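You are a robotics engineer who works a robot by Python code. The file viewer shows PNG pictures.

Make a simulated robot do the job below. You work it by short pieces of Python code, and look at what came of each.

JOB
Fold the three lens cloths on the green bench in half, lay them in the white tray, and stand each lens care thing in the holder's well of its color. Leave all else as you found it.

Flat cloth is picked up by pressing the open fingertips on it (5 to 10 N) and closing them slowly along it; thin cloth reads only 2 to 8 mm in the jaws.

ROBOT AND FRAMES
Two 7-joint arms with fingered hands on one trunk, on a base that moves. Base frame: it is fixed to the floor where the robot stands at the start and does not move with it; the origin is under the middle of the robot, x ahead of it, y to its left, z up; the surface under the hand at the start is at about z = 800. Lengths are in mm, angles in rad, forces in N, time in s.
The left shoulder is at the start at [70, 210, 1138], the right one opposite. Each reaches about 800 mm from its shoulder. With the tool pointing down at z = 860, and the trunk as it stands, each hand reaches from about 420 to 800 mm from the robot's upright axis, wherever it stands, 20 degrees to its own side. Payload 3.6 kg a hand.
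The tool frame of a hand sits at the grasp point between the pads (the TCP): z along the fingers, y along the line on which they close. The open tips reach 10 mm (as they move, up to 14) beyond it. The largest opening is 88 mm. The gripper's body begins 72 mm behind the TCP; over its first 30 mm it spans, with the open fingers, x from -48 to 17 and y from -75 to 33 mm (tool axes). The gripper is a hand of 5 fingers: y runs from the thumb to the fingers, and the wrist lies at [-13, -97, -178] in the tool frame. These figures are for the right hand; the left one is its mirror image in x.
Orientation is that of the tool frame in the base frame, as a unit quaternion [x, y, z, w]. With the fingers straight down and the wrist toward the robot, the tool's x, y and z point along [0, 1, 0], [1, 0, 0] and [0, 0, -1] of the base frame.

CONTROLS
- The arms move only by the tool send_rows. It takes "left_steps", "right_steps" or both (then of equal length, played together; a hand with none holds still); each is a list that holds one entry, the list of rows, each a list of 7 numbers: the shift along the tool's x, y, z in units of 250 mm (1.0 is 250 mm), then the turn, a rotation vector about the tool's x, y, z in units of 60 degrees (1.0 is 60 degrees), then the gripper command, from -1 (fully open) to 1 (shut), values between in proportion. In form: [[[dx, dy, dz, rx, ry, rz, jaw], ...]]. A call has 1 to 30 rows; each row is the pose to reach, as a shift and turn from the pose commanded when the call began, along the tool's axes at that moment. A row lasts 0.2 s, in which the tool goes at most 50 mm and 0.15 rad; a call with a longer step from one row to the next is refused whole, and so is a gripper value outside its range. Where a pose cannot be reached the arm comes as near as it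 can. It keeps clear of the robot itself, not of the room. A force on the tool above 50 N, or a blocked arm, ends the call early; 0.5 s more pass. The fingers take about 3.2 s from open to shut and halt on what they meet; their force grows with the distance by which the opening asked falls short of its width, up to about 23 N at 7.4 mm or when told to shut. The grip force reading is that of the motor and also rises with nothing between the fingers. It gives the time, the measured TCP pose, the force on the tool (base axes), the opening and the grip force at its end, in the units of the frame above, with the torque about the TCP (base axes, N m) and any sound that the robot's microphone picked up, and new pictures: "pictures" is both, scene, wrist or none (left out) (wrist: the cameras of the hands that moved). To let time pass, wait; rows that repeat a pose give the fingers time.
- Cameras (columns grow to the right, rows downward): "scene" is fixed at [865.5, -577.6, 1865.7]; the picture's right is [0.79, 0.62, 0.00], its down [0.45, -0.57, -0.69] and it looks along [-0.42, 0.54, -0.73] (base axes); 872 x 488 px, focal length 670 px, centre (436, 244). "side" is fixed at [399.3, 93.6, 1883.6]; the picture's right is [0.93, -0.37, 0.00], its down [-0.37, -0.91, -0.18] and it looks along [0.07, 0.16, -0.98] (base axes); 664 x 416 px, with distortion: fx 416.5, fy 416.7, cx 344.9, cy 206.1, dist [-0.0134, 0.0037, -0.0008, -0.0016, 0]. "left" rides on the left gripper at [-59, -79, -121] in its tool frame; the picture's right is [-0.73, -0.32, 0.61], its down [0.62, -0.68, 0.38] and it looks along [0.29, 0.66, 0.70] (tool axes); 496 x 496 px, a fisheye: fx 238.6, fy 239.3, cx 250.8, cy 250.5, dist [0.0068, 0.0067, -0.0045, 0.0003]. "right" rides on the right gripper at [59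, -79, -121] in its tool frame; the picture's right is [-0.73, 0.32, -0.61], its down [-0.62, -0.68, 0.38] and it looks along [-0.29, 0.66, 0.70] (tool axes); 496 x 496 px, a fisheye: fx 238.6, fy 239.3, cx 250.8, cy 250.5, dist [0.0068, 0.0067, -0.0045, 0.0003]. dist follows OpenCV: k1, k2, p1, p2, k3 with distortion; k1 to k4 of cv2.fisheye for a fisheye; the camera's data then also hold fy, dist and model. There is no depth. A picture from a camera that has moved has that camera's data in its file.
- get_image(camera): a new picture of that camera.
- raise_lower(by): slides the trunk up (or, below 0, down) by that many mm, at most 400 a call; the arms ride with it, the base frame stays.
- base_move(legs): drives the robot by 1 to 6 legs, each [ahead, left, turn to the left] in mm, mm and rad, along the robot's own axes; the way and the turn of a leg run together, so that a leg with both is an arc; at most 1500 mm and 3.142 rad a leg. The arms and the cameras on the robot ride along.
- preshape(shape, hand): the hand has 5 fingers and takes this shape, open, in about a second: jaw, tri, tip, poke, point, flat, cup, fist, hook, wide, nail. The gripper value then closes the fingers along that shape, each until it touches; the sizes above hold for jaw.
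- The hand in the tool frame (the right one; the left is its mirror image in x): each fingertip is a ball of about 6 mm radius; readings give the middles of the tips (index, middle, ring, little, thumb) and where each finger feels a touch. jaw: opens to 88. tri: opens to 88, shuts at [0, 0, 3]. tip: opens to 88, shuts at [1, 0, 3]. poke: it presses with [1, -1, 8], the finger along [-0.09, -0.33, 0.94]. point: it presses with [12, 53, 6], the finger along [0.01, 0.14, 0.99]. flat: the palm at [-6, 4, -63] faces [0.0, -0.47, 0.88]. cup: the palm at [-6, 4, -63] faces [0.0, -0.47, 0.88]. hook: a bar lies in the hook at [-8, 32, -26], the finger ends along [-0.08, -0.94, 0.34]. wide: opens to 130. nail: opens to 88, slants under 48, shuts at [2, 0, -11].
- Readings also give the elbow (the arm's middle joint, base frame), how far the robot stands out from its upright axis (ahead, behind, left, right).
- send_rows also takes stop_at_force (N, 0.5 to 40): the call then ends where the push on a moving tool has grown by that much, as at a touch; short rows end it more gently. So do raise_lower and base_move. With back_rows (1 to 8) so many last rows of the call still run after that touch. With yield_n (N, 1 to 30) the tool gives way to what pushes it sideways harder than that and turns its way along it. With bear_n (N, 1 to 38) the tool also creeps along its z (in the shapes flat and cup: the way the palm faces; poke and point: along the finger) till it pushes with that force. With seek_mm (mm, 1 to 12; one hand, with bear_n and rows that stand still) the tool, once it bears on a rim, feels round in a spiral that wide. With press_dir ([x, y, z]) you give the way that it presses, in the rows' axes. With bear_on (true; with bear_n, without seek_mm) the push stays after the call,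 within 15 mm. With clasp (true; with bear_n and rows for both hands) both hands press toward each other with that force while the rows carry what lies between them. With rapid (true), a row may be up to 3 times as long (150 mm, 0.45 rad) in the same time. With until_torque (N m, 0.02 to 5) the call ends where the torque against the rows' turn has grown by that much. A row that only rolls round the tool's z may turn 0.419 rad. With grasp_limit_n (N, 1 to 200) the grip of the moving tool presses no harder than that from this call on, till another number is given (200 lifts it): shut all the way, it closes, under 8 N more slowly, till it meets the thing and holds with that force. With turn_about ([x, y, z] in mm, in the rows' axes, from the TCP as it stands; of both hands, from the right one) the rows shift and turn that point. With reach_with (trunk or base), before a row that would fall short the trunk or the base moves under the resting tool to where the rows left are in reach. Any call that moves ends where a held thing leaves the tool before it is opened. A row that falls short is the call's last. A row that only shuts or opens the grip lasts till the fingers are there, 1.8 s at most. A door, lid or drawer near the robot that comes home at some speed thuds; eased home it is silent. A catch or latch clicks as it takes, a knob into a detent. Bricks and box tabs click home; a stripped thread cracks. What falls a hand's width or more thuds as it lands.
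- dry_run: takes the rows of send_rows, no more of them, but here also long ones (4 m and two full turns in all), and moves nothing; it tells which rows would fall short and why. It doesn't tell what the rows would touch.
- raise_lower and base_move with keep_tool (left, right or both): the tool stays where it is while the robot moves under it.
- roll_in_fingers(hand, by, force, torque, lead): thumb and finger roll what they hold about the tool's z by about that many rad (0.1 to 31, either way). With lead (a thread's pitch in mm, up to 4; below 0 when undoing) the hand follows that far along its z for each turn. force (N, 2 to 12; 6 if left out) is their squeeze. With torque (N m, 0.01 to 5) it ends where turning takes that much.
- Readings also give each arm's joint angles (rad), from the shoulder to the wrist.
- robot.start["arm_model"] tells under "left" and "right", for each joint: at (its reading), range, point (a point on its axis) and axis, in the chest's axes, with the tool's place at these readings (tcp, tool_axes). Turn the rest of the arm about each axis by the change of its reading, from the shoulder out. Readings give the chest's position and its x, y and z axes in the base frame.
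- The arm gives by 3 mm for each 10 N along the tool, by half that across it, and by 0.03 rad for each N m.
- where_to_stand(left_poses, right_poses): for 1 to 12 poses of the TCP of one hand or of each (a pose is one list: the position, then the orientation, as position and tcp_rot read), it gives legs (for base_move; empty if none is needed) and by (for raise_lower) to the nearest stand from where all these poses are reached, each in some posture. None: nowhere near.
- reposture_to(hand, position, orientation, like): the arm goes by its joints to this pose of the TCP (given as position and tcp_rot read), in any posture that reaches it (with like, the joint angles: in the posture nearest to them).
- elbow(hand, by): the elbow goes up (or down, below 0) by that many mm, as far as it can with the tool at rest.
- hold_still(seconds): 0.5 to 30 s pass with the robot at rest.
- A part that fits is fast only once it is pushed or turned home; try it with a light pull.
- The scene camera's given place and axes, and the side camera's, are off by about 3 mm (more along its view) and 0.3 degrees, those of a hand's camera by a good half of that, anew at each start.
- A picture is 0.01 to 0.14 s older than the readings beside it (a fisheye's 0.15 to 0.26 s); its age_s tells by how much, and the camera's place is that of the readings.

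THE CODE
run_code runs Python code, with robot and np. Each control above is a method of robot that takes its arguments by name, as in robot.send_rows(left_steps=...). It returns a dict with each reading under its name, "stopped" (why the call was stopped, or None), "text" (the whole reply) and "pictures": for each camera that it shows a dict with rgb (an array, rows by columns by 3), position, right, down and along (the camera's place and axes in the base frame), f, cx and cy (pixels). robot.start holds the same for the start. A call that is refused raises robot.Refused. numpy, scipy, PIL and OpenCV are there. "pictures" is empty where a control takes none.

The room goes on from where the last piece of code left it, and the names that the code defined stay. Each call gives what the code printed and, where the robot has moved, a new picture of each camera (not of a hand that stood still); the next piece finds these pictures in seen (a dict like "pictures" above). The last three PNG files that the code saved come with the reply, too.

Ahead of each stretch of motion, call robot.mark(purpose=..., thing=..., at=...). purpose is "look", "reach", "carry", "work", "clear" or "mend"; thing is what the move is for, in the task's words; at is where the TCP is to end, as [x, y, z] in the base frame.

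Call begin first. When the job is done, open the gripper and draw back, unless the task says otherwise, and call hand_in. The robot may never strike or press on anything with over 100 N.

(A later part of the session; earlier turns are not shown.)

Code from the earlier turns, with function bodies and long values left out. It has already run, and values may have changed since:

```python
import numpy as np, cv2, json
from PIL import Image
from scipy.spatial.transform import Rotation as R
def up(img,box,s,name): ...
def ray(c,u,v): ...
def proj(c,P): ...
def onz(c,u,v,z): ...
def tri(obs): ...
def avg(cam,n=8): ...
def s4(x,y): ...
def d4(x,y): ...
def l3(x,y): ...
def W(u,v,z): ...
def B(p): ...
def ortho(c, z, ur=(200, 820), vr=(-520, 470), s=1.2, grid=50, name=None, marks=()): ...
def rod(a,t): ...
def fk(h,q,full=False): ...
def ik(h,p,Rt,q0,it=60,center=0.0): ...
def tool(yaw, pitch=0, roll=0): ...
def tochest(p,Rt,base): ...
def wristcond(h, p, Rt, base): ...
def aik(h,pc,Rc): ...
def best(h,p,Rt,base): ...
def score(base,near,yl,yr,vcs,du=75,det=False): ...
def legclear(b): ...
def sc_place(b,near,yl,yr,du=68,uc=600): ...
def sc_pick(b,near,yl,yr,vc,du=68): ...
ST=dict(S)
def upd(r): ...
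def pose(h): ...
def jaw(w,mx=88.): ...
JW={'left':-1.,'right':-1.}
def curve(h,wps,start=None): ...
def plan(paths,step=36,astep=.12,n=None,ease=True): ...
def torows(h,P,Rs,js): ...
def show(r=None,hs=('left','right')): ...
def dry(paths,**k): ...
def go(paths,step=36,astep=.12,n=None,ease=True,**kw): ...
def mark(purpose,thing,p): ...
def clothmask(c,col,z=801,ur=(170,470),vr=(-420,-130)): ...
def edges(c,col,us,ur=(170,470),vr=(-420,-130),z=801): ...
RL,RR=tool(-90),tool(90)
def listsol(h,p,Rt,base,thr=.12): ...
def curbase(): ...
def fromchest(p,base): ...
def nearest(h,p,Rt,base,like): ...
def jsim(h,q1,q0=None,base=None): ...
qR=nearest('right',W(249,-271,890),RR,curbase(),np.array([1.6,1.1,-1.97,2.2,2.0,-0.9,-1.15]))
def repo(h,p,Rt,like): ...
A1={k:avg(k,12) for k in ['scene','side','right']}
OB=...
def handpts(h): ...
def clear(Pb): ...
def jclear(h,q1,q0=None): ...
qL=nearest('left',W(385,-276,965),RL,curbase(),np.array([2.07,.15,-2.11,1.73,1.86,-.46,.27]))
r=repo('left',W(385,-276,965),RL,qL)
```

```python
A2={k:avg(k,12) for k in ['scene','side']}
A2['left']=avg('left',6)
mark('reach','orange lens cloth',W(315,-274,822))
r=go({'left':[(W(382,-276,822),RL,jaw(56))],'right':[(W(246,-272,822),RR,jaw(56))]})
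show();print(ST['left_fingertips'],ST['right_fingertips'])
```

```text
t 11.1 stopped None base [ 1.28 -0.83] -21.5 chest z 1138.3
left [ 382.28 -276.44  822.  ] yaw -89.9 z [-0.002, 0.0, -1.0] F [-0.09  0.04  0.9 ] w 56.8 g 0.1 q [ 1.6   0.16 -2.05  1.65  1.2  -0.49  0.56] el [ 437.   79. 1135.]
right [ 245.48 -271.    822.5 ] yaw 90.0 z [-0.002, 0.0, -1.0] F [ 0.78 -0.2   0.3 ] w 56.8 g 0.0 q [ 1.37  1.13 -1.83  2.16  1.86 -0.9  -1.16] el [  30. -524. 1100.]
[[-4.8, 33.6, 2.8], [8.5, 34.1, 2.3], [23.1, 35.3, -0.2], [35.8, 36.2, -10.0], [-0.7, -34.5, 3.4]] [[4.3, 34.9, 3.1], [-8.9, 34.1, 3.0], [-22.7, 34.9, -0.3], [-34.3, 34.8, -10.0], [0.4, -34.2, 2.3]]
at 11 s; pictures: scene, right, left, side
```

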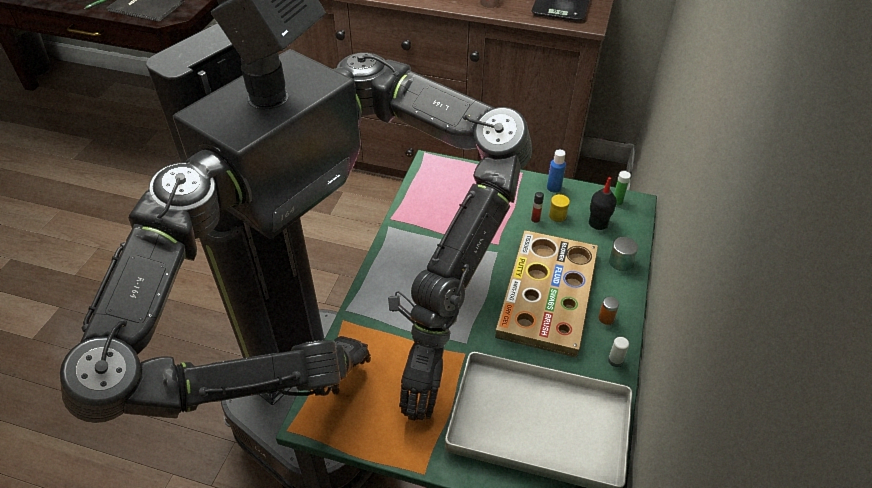

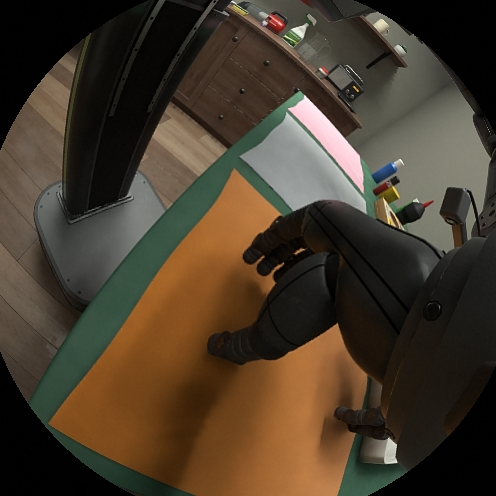

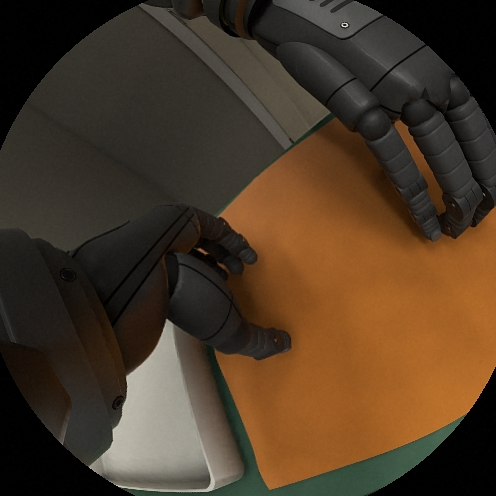

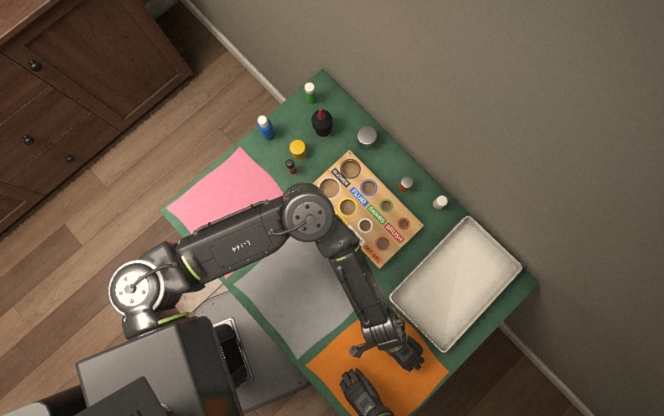

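```python
def still(hs,js,dz=None,**kw):
    a={h+'_steps':[[[0,0,(0 if dz is None else dz[i])/250,0,0,0,float(j)] for i,j in enumerate(js)]] for h in hs}
    r=upd(robot.send_rows(**a,**kw))
    for h in hs:JW[h]=float(js[-1])
    return r
LR=('left','right')
mark('work','orange lens cloth',W(315,-274,809))
r=still(LR,[jaw(56)]*6,dz=[4,7,8,8,8,8],bear_n=7)
show();print(r['text'])
```

```text
t 12.7 stopped None base [ 1.28 -0.83] -21.5 chest z 1138.3
left [ 381.61 -277.04  810.2 ] yaw -89.9 z [0.001, -0.006, -1.0] F [-0.18 -0.46  7.1 ] w 55.4 g 0.1 q [ 1.57  0.16 -2.06  1.62  1.17 -0.48  0.56] el [ 436.   78. 1125.]
right [ 245.68 -270.22  810.6 ] yaw 90.0 z [0.001, 0.004, -1.0] F [ 0.15 -0.71  8.5 ] w 56.4 g 0.0 q [ 1.34  1.12 -1.83  2.13  1.85 -0.88 -1.18] el [  34. -523. 1094.]
time: 12.7
left_position: [456.8, -117.1, 810.2]
left_tcp_rot: [0.982, 0.188, 0.001, 0.003]
left_contact_force: [0.0, -0.5, 7.1]
left_mean force: [0.54, -0.35, 7.87]
left_torque: [-0.07, -0.1, 0.02]
left_gripper_width: 55.4
left_grasp_force: 0.1
left_shape: jaw
left_fingertips: [[-4.8, 33.6, 2.8], [8.5, 34.1, 2.3], [23.1, 35.3, -0.2], [35.8, 36.2, -10.0], [0.2, -35.0, 2.7]]
left_joint angles: [1.571, 0.157, -2.056, 1.623, 1.168, -0.482, 0.562]
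left_elbow: [377.1, 233.0, 1125.0]
right_position: [327.9, -160.8, 810.6]
right_tcp_rot: [-0.187, 0.982, 0.002, 0.0]
right_contact_force: [0.4, -0.6, 8.5]
right_mean force: [0.88, -0.67, 8.25]
right_torque: [0.13, 0.1, 0.05]
right_gripper_width: 56.4
right_grasp_force: 0.0
right_shape: jaw
right_fingertips: [[4.3, 34.9, 3.1], [-8.9, 33.2, 3.0], [-22.7, 34.9, -0.3], [-34.3, 34.8, -10.0], [0.4, -34.2, 2.3]]
right_joint angles: [1.34, 1.117, -1.834, 2.131, 1.852, -0.883, -1.182]
right_elbow: [224.0, -474.0, 1094.0]
left joints allow a turn about the tool's z of: [0.0, -1.222]
right joints allow a turn about the tool's z of: [1.222, -1.745]
trunk travel left (down, up): [-674.0, 266.0]
robot x, y, heading: [1.5, -0.3, 0.002]
stands out: [510.0, 270.0, 300.0, 540.0]
chest position: [1.6, -1.0, 1138.3]
chest axes: [[1.0, -0.0001, -0.0013], [0.0001, 1.0, 0.0008], [0.0013, -0.0008, 1.0]]
at 13 s; pictures: scene, right, left, side
```

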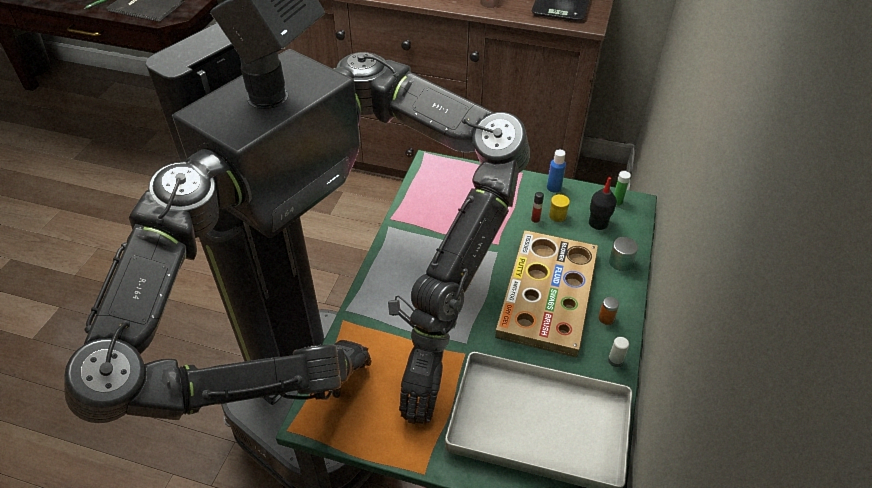

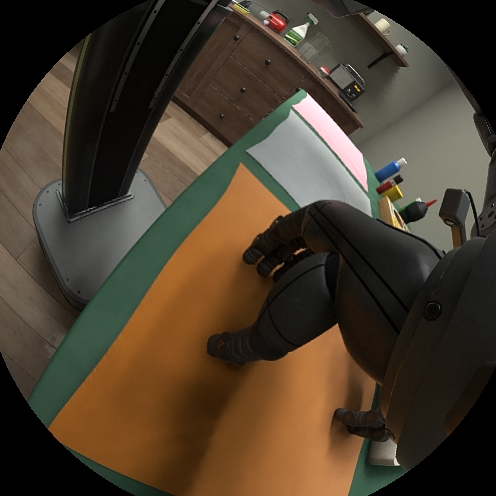

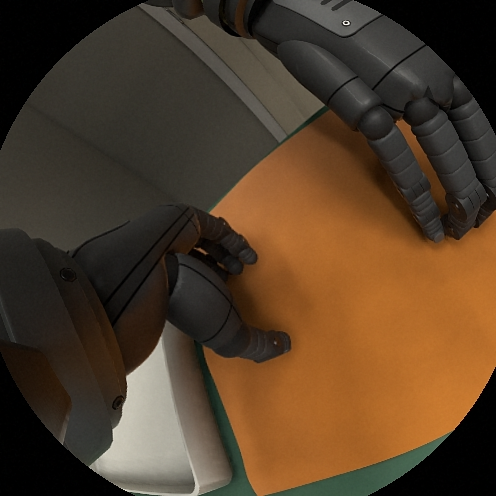

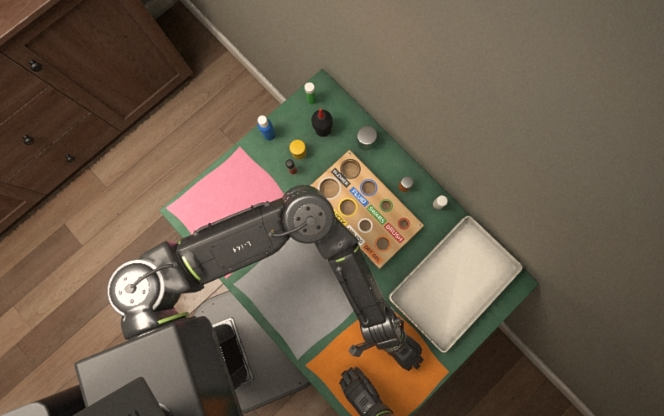

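```python
js=[jaw(w) for w in np.linspace(56,0,13)[1:]]+[1,1]
r=still(LR,js,bear_n=7)
show();print(r['text'][:1300])
c=robot.get_image(camera='side')['pictures']['side'];c2=robot.get_image(camera='scene')['pictures']['scene']
Image.fromarray(np.hstack([ortho(c,801,ur=(150,500),vr=(-440,-100),s=2),ortho(c2,801,ur=(150,500),vr=(-440,-100),s=2)])).save('a.png')
```

```text
t 15.6 stopped stopped in row 6 (right hand): the held thing left the tool; the commanded pose is now the measured one base [ 1.28 -0.83] -21.5 chest z 1138.2
left [ 382.45 -277.37  809.7 ] yaw -89.9 z [-0.001, -0.006, -1.0] F [-0.17 -0.15  0.9 ] w 17.5 g 8.5 q [ 1.57  0.16 -2.06  1.62  1.17 -0.48  0.56] el [ 436.   78. 1125.]
right [ 246.12 -269.64  811.  ] yaw 90.0 z [-0.004, 0.003, -1.0] F [-0.28 -0.97  4.6 ] w 26.1 g 0.0 q [ 1.34  1.11 -1.83  2.13  1.85 -0.89 -1.17] el [  34. -522. 1095.]
time: 15.6
left_position: [457.7, -117.1, 809.7]
left_tcp_rot: [0.982, 0.188, 0.0, 0.003]
left_contact_force: [-0.1, -0.2, 0.9]
left_mean force: [0.66, -1.17, 5.91]
left_torque: [-0.07, -0.03, -0.01]
left_gripper_width: 17.5
left_grasp_force: 8.5
left_shape: jaw
left_fingertips: [[-6.0, 7.7, 1.5], [8.8, 14.5, 2.2], [22.9, 11.1, -0.4], [36.1, 12.5, -9.9], [-1.3, -4.8, -0.4]]
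left_joint angles: [1.571, 0.157, -2.056, 1.621, 1.173, -0.48, 0.557]
left_elbow: [377.1, 233.0, 1125.0]
right_position: [328.1, -160.1, 811.0]
right_tcp_rot: [-0.187, 0.982, 0.001, -0.002]
right_contact_force: [0.1, -1.0, 4.6]
right_mean force: [0.36, 0.64, 6.34]
right_torque: [0.06, 0.08, 0.0]
right_gripper_width: 26.1
right_grasp_force: 0.0
right_shape: jaw
right_fingertips: [[4.5, 19.3, 4.2], [-9.6, 20.2, 2.9], [-22.7, 19.3, -0.4], [-35.4, 20.7, -9.5], [0.2, -21.7, 2.5]]
right_joint angles: [1.342, 1.115, -1.834, 2.135, 1.847, -0.885, -1.173]
right_elbow: [224.0, -473.0, 1095.0]
left joints allow a turn about the tool's z of: [0.0, -1.047]
right joints allow a turn about the tool's z of: [1.222, -1.571]
trunk travel left (down, up): [-674.0, 266.0]
robot x, y, heading: [1.5, -0.3, 0.002]
stands out: [520.0, 270.0, 300.0, 540.0]
chest position: [2.7, -1.2, 1138.2]
chest axes: [[1.0, 0.0, -0.0023], [0.0, 1.0
at 16 s; pictures: scene, right, left, side, a.png
```

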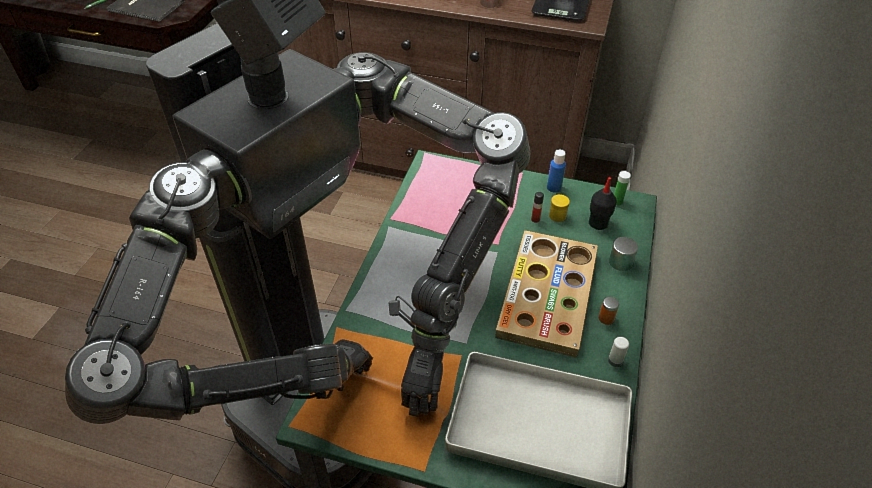

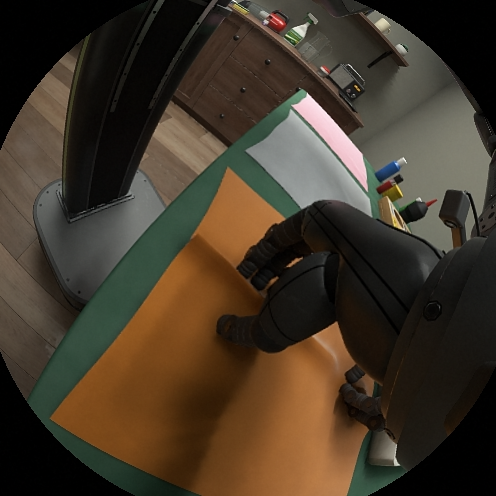

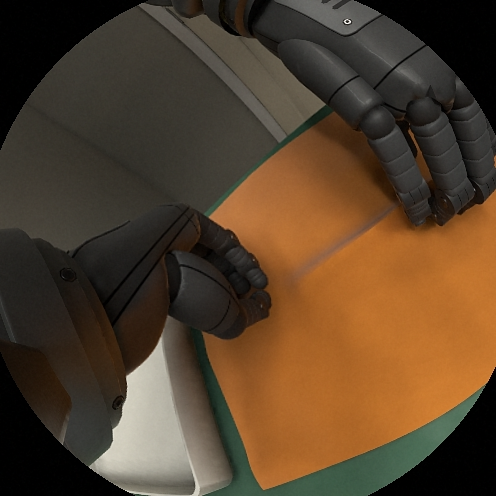

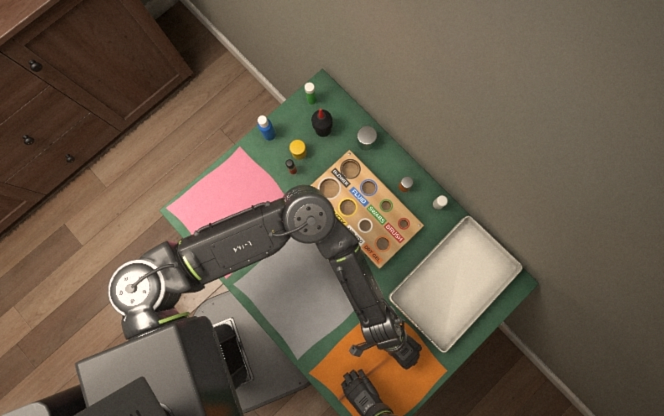

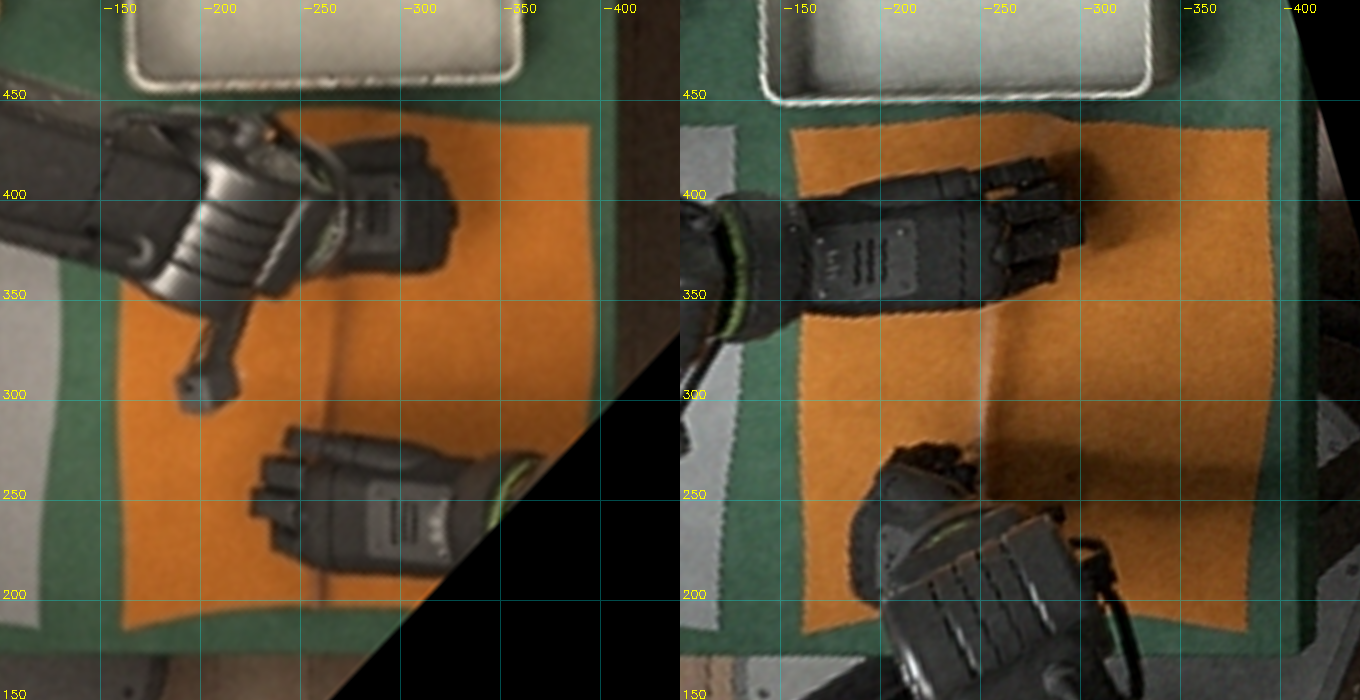

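```python
cl,cr=avg('left',6),avg('right',6)
def gam(im,g=.6): return (255*(im/255.)**g).astype(np.uint8)
up(gam(cl['rgb']),(160,150,460,400),4,'a.png');up(gam(cr['rgb']),(150,160,420,450),4,'b.png')
Image.fromarray(np.hstack([ortho(cl,801,ur=(150,500),vr=(-440,-100),s=2),ortho(cr,801,ur=(150,500),vr=(-440,-100),s=2)])).save('c.png')
```

```text
at 16 s; pictures: a.png, b.png, c.png
```

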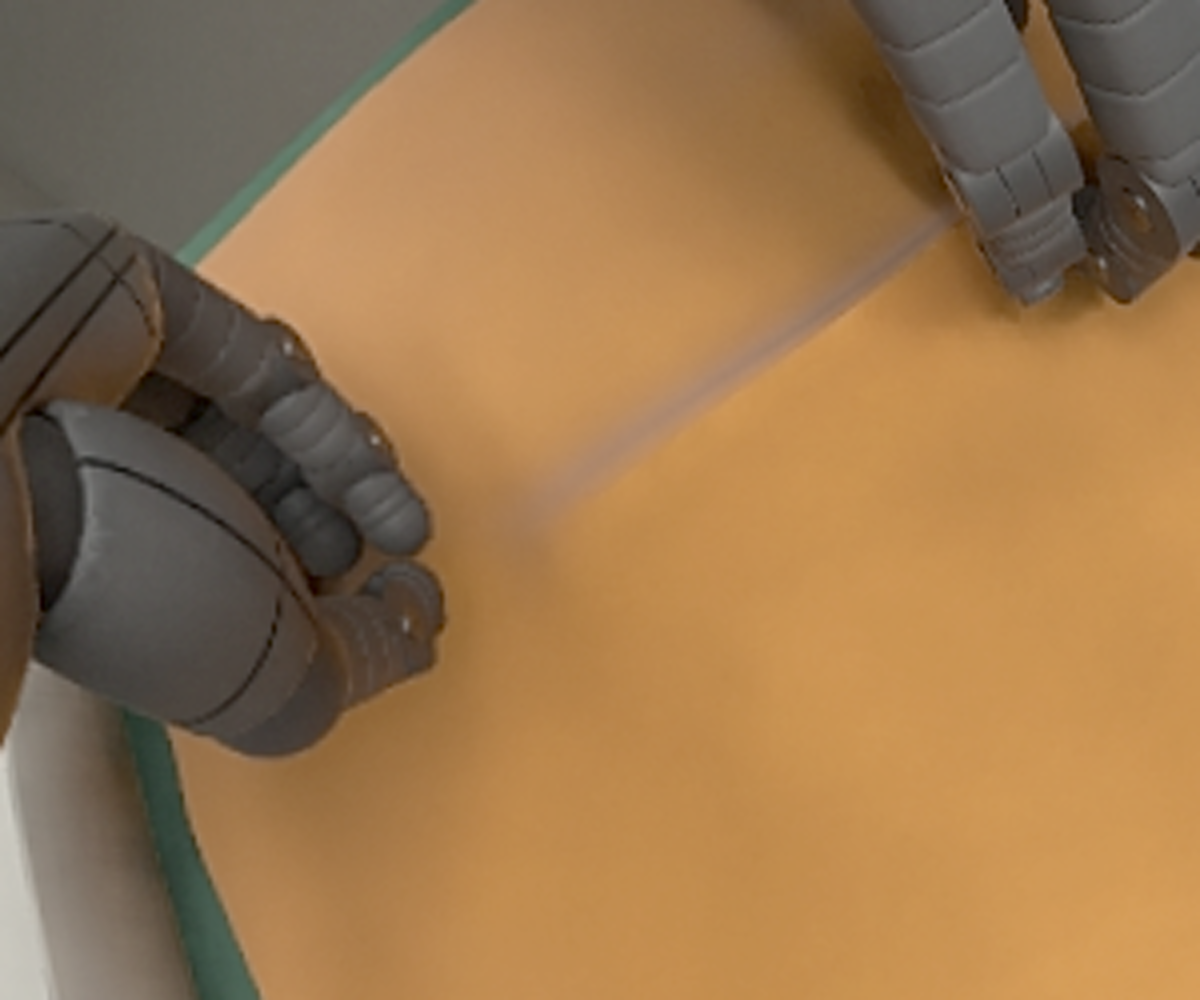

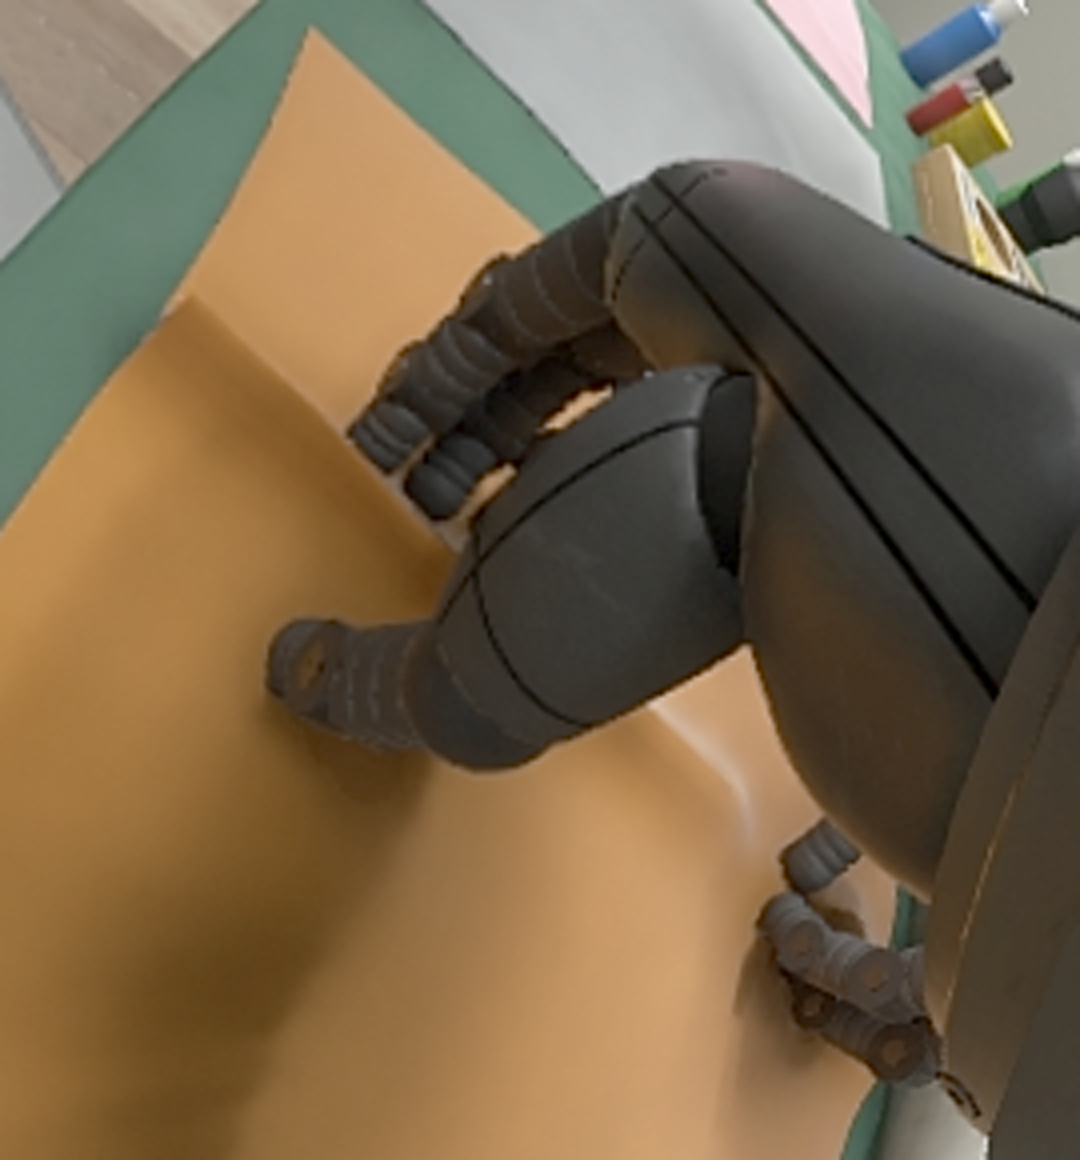

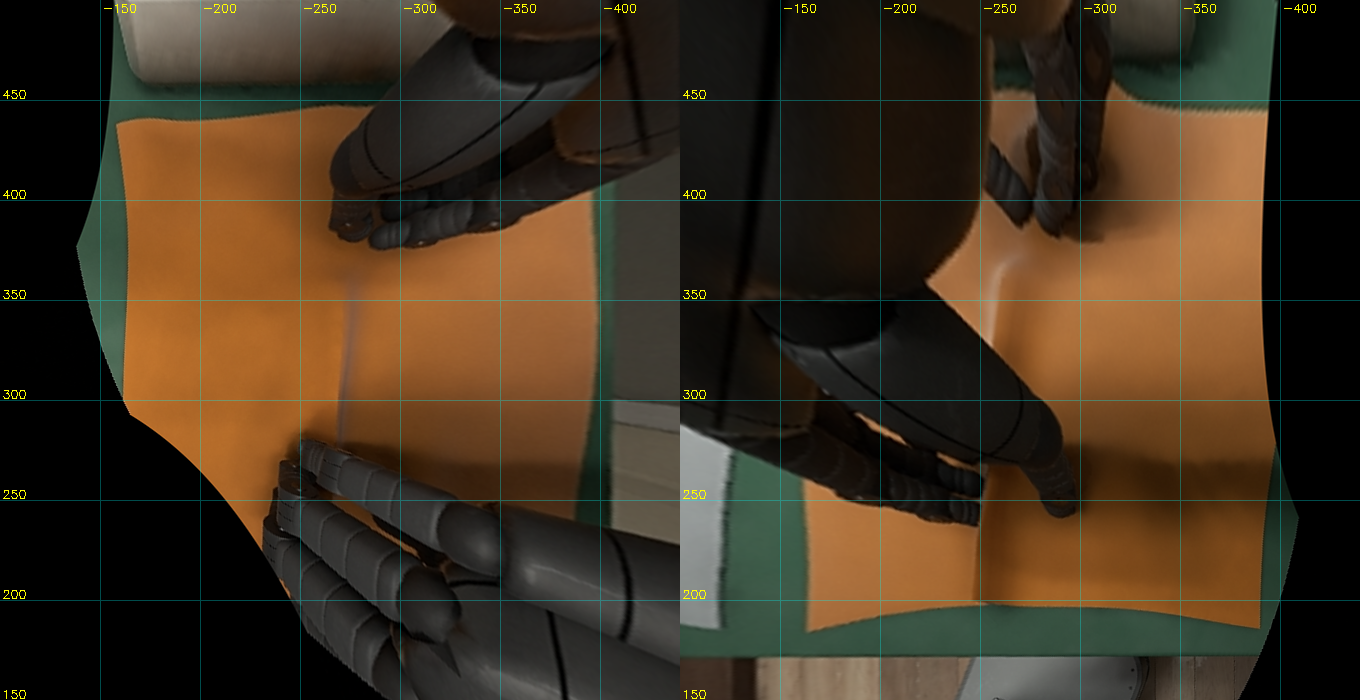

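```python
print(r['text'][1300:]);print(list(r.keys()))
g=robot.get_image(camera='left');print(g['text'])
```

```text
, 0.001], [0.0023, -0.001, 1.0]]
stopped in row 6 (right hand): the held thing left the tool; the commanded pose is now the measured one
['stopped', 'text', 'time', 'left_position', 'left_tcp_rot', 'left_contact_force', 'left_mean force', 'left_torque', 'left_gripper_width', 'left_grasp_force', 'left_shape', 'left_fingertips', 'left_joint angles', 'left_elbow', 'right_position', 'right_tcp_rot', 'right_contact_force', 'right_mean force', 'right_torque', 'right_gripper_width', 'right_grasp_force', 'right_shape', 'right_fingertips', 'right_joint angles', 'right_elbow', "left joints allow a turn about the tool's z of", "right joints allow a turn about the tool's z of", 'trunk travel left (down, up)', 'robot x, y, heading', 'stands out', 'chest position', 'chest axes', 'stopped in row 6 (right hand)', 'pictures']
taken
at 16 s; pictures: none, as the robot has not moved
```

```python
JW['left']=1.;JW['right']=jaw(28)
mark('mend','orange lens cloth',W(382,-277,822))
r=still(['left'],[1,1,1],dz=[-4,-9,-12]);show();print(ST['left_fingertips'],ST['right_fingertips'])
cl,cr=avg('left',4),avg('right',4)
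up(gam(cl['rgb']),(160,150,460,400),3,'a.png');up(gam(cr['rgb']),(150,160,420,450),3,'b.png')
```

```text
t 17.2 stopped stopped in row 3 (left hand): the held thing left the tool; the commanded pose is now the measured one base [ 1.28 -0.83] -21.5 chest z 1138.1
left [ 382.51 -277.5   820.8 ] yaw -89.9 z [-0.001, -0.004, -1.0] F [-0.17  0.39 -0.2 ] w 0.0 g 23.2 q [ 1.59  0.16 -2.05  1.64  1.2  -0.5   0.55] el [ 437.   80. 1132.]
right [ 246.7  -270.08  811.4 ] yaw 90.0 z [-0.004, 0.003, -1.0] F [ 1.   -0.18 -0.2 ] w 28.7 g 0.1 q [ 1.34  1.12 -1.83  2.14  1.85 -0.89 -1.17] el [  34. -523. 1095.]
[[-4.3, 3.6, 4.2], [10.2, 3.2, 2.5], [23.4, 1.2, 1.3], [36.2, 3.4, -9.9], [1.4, 1.7, 0.7]] [[4.5, 20.3, 3.2], [-10.3, 19.6, 4.2], [-22.7, 19.3, -0.4], [-35.4, 20.7, -9.5], [0.4, -20.0, 2.0]]
at 17 s; pictures: scene, left, side, a.png, b.png
```

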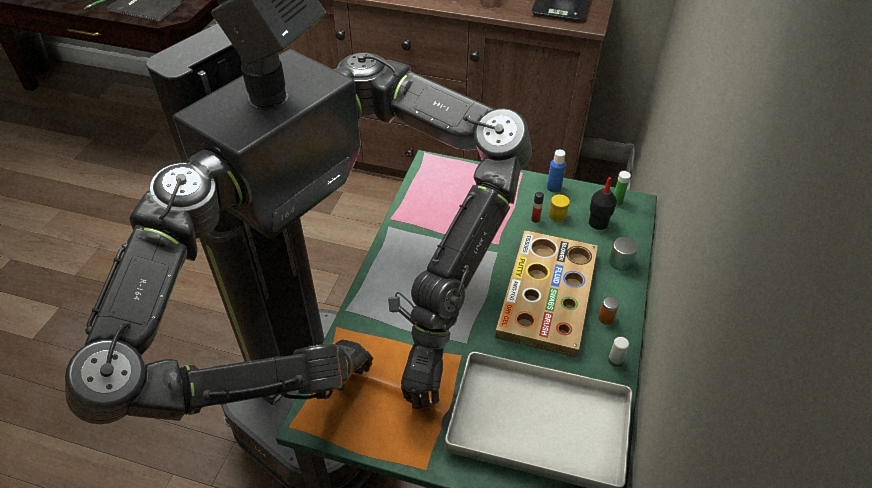

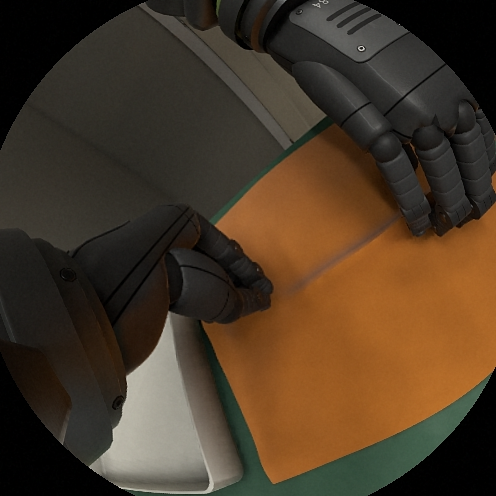

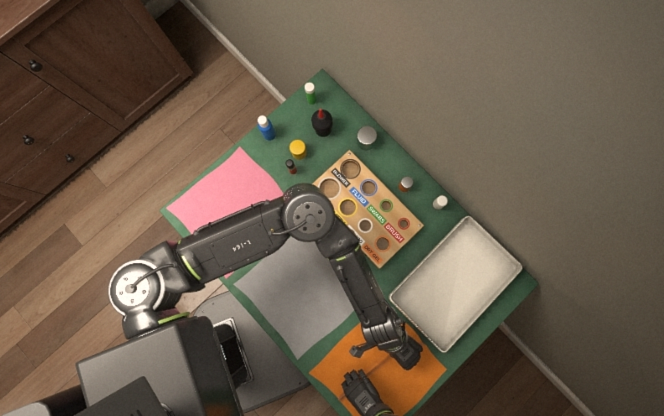

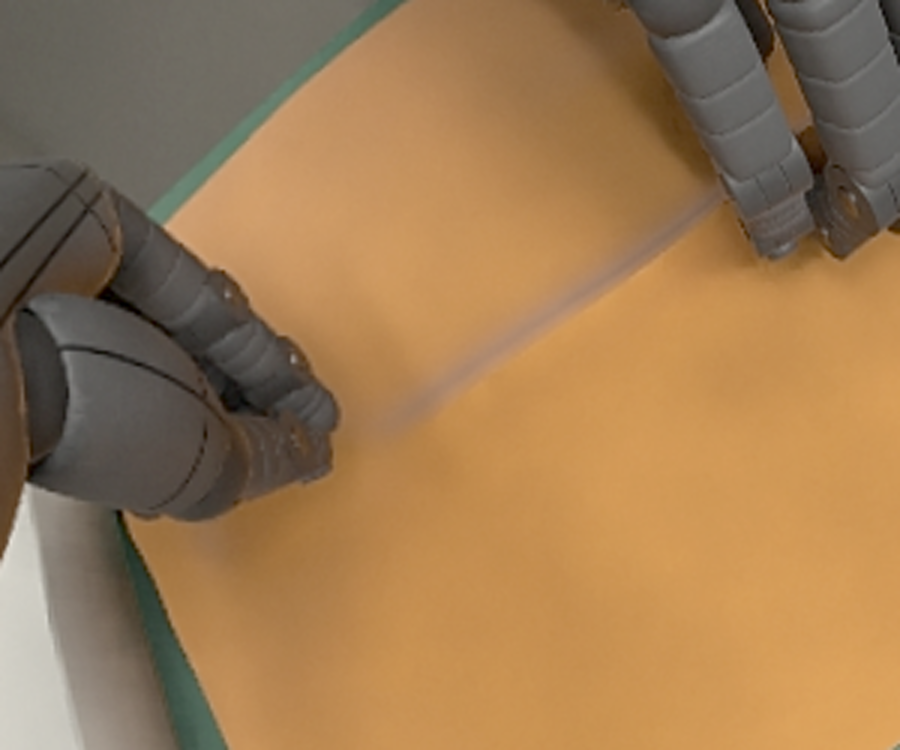

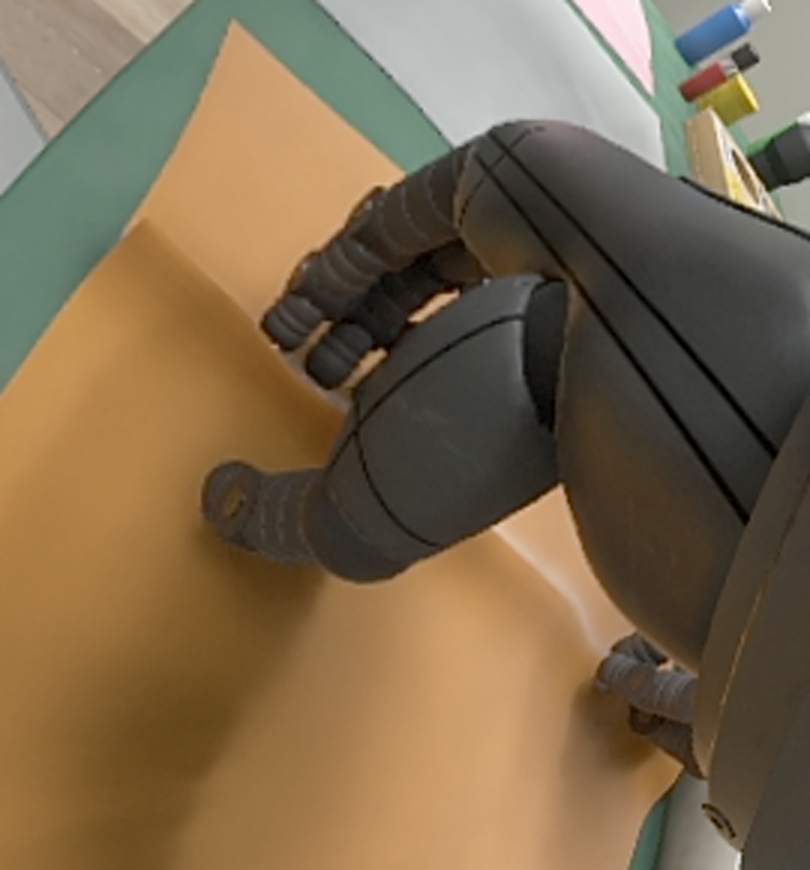

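```python
RLp,RRp=tool(-90,1.5),tool(90,1.5)
mark('mend','orange lens cloth',W(315,-279,810))
r=go({'left':[(W(382,-277,826),RL,jaw(28)),(W(380,-277,826),RLp,jaw(70)),(W(380,-277,816),RLp,jaw(70))],
      'right':[(W(246,-272,824),RR,jaw(34)),(W(246,-280,824),RRp,jaw(70)),(W(246,-280,816),RRp,jaw(70))]})
show()
r=still(LR,[jaw(70)]*6,dz=[2,3,3,3,3,3],bear_n=9);show()
def loadpos():
    for h in LR:
        F=np.array(ST[h+'_contact_force']);T=B(np.array(ST[h+'_torque']));print(h,'load at v %+.1f u %+.1f'%(1000*T[0]/F[2],-1000*T[1]/F[2]),ST[h+'_fingertips'])
loadpos()
def two(ur=(150,500),vr=(-440,-100),z=801,s=2,name='c.png'):
    cs=[avg(k,3) for k in('side','scene','left','right')];o=[ortho(c,z,ur=ur,vr=vr,s=s) for c in cs]
    Image.fromarray(np.vstack([np.hstack(o[:2]),np.hstack(o[2:])])).save(name);return cs
two();
```

```text
t 21.1 stopped None base [ 1.28 -0.83] -21.5 chest z 1138.3
left [ 379.33 -277.1   815.6 ] yaw -89.9 z [0.001, -0.025, -1.0] F [0.22 0.02 0.2 ] w 70.3 g 0.2 q [ 1.56  0.18 -2.03  1.66  1.11 -0.49  0.6 ] el [ 438.   84. 1123.]
right [ 245.88 -279.76  815.8 ] yaw 89.8 z [-0.001, 0.025, -1.0] F [ 0.34 -0.78  0.2 ] w 71.6 g 0.1 q [ 1.33  1.15 -1.81  2.12  1.9  -0.91 -1.24] el [  25. -524. 1096.]
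t 22.9 stopped None base [ 1.28 -0.83] -21.5 chest z 1138.3
left [ 379.11 -277.66  810.3 ] yaw -90.0 z [0.001, -0.018, -1.0] F [ 1.34 -1.5   8.9 ] w 71.6 g 0.0 q [ 1.55  0.17 -2.04  1.63  1.13 -0.49  0.58] el [ 437.   80. 1120.]
right [ 245.91 -279.13  810.2 ] yaw 90.0 z [0.001, 0.016, -1.0] F [ 0.11 -0.26  8.6 ] w 71.0 g 0.1 q [ 1.32  1.14 -1.81  2.11  1.89 -0.9  -1.24] el [  27. -524. 1093.]
left load at v +45.7 u +3.6 [[-5.3, 40.2, 3.0], [9.3, 40.5, 3.3], [23.1, 41.7, 0.8], [34.7, 38.8, -11.8], [1.4, -42.6, 2.6]]
right load at v -23.8 u -9.4 [[5.9, 40.0, 3.6], [-8.5, 41.3, 2.6], [-22.8, 42.7, 0.7], [-35.6, 42.9, -13.2], [-0.2, -41.6, 2.7]]
at 23 s; pictures: scene, right, left, side, c.png
```

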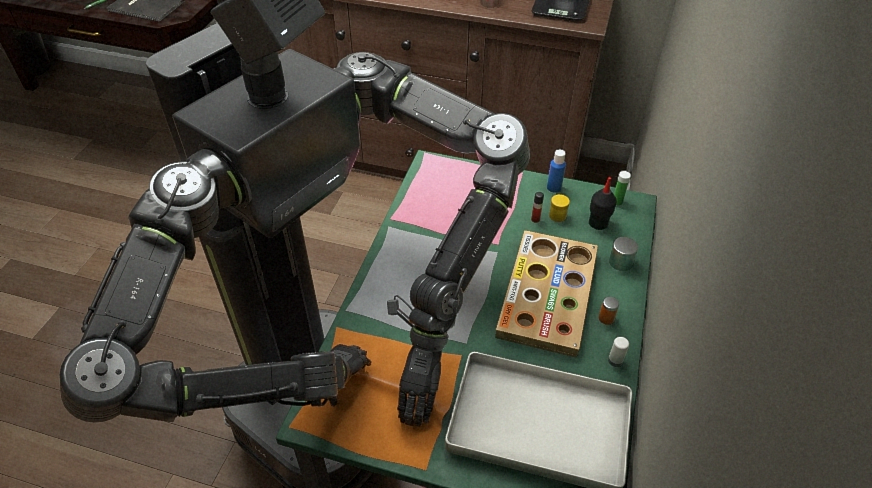

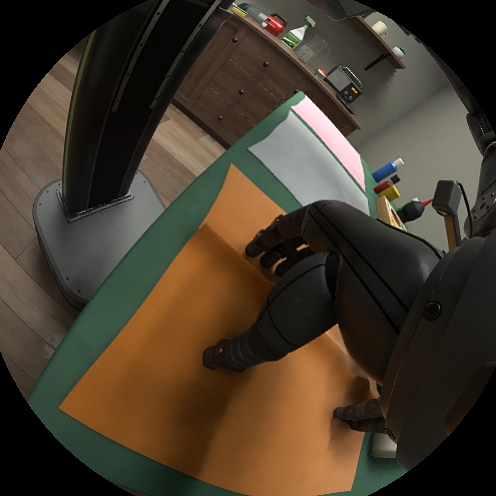

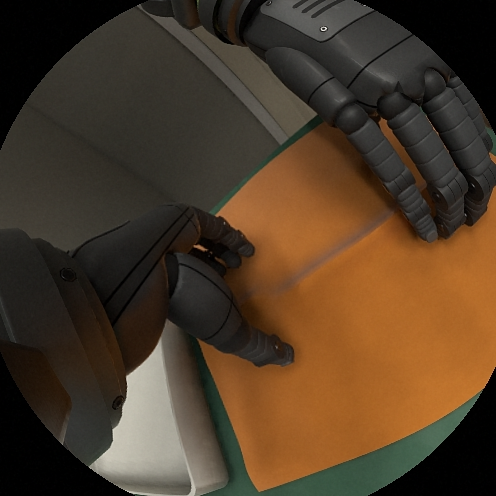

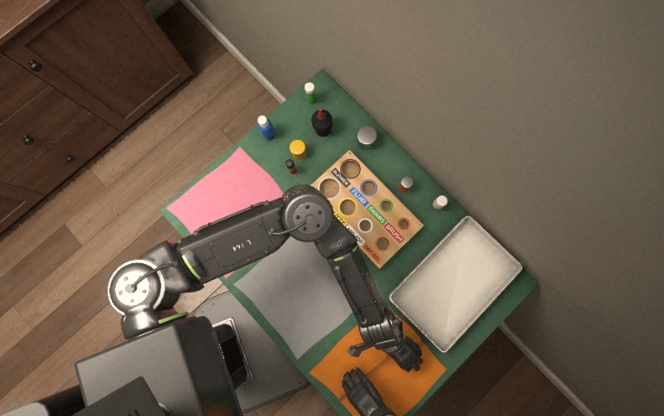

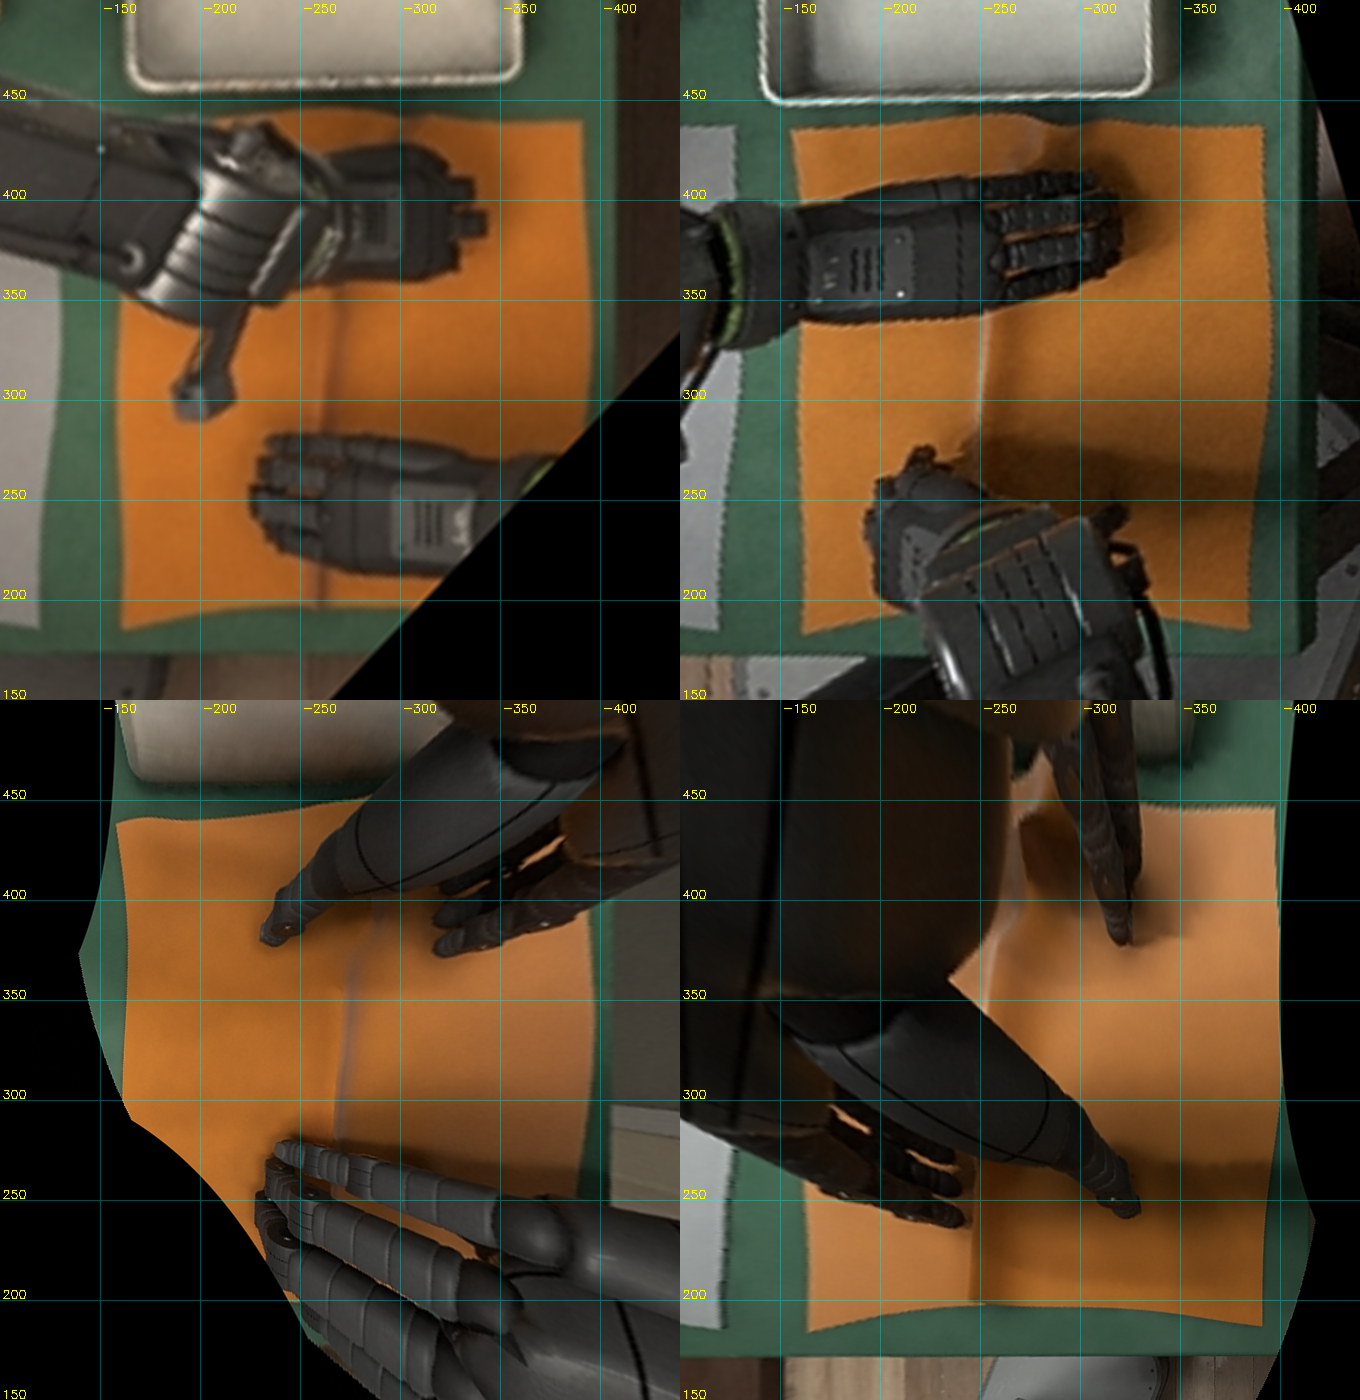

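```python
def closerows(ws,dp=(0,0),dy=(0,0),bear=9,hs=LR,**kw):
    "ws openings; dp: pitch change deg (+ loads thumb) ; dy: shift along tool y over the rows"
    a={}
    for k,h in enumerate(LR):
        if h not in hs: continue
        a[h+'_steps']=[[[0,dy[k]*(i+1)/len(ws)/250,0,-dp[k]/60,0,0,jaw(w)] for i,w in enumerate(ws)]]
    r=upd(robot.send_rows(**a,bear_n=bear,**kw) if bear else robot.send_rows(**a,**kw))
    for h in hs: JW[h]=jaw(ws[-1])
    return r
mark('work','orange lens cloth',W(315,-279,810))
r=closerows([70,70,70],dp=(-1.0,-.6));loadpos()
r=closerows([66.5,63,59.5,56,52.5,49,45.5],dp=(0,0));show();loadpos()
two();
```

```text
left load at v -11.6 u +1.0 [[-5.3, 40.2, 3.0], [9.3, 40.5, 3.3], [23.1, 41.7, 0.8], [34.7, 38.8, -11.8], [-0.4, -42.6, 2.4]]
right load at v -4.0 u -7.4 [[5.9, 40.0, 3.6], [-8.5, 41.3, 2.6], [-22.8, 42.7, 0.7], [-35.6, 42.9, -13.2], [-0.2, -41.6, 2.7]]
t 25.4 stopped stopped in row 4 (left hand): the held thing left the tool; the commanded pose is now the measured one base [ 1.32 -0.74] -21.5 chest z 1137.9
left [ 379.73 -279.09  810.5 ] yaw -90.0 z [-0.003, -0.014, -1.0] F [-0.35 -0.61  0.4 ] w 58.7 g 0.0 q [ 1.56  0.16 -2.04  1.63  1.15 -0.49  0.57] el [ 437.   80. 1121.]
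right [ 247.07 -281.63  811.  ] yaw 90.0 z [0.002, 0.008, -1.0] F [ 0.65 -0.26 -0.2 ] w 58.7 g 0.1 q [ 1.32  1.14 -1.8   2.11  1.88 -0.91 -1.23] el [  26. -523. 1094.]
left load at v +121.1 u +101.7 [[-5.6, 34.7, 2.6], [8.6, 34.7, 3.0], [22.9, 34.4, -0.6], [35.0, 33.9, -10.8], [0.2, -35.7, 1.7]]
right load at v -119.2 u +436.8 [[4.2, 35.2, 4.1], [-8.7, 34.2, 3.0], [-23.3, 33.7, 0.5], [-36.5, 36.1, -9.6], [-0.1, -37.8, 2.5]]
at 26 s; pictures: scene, right, left, side, c.png
```

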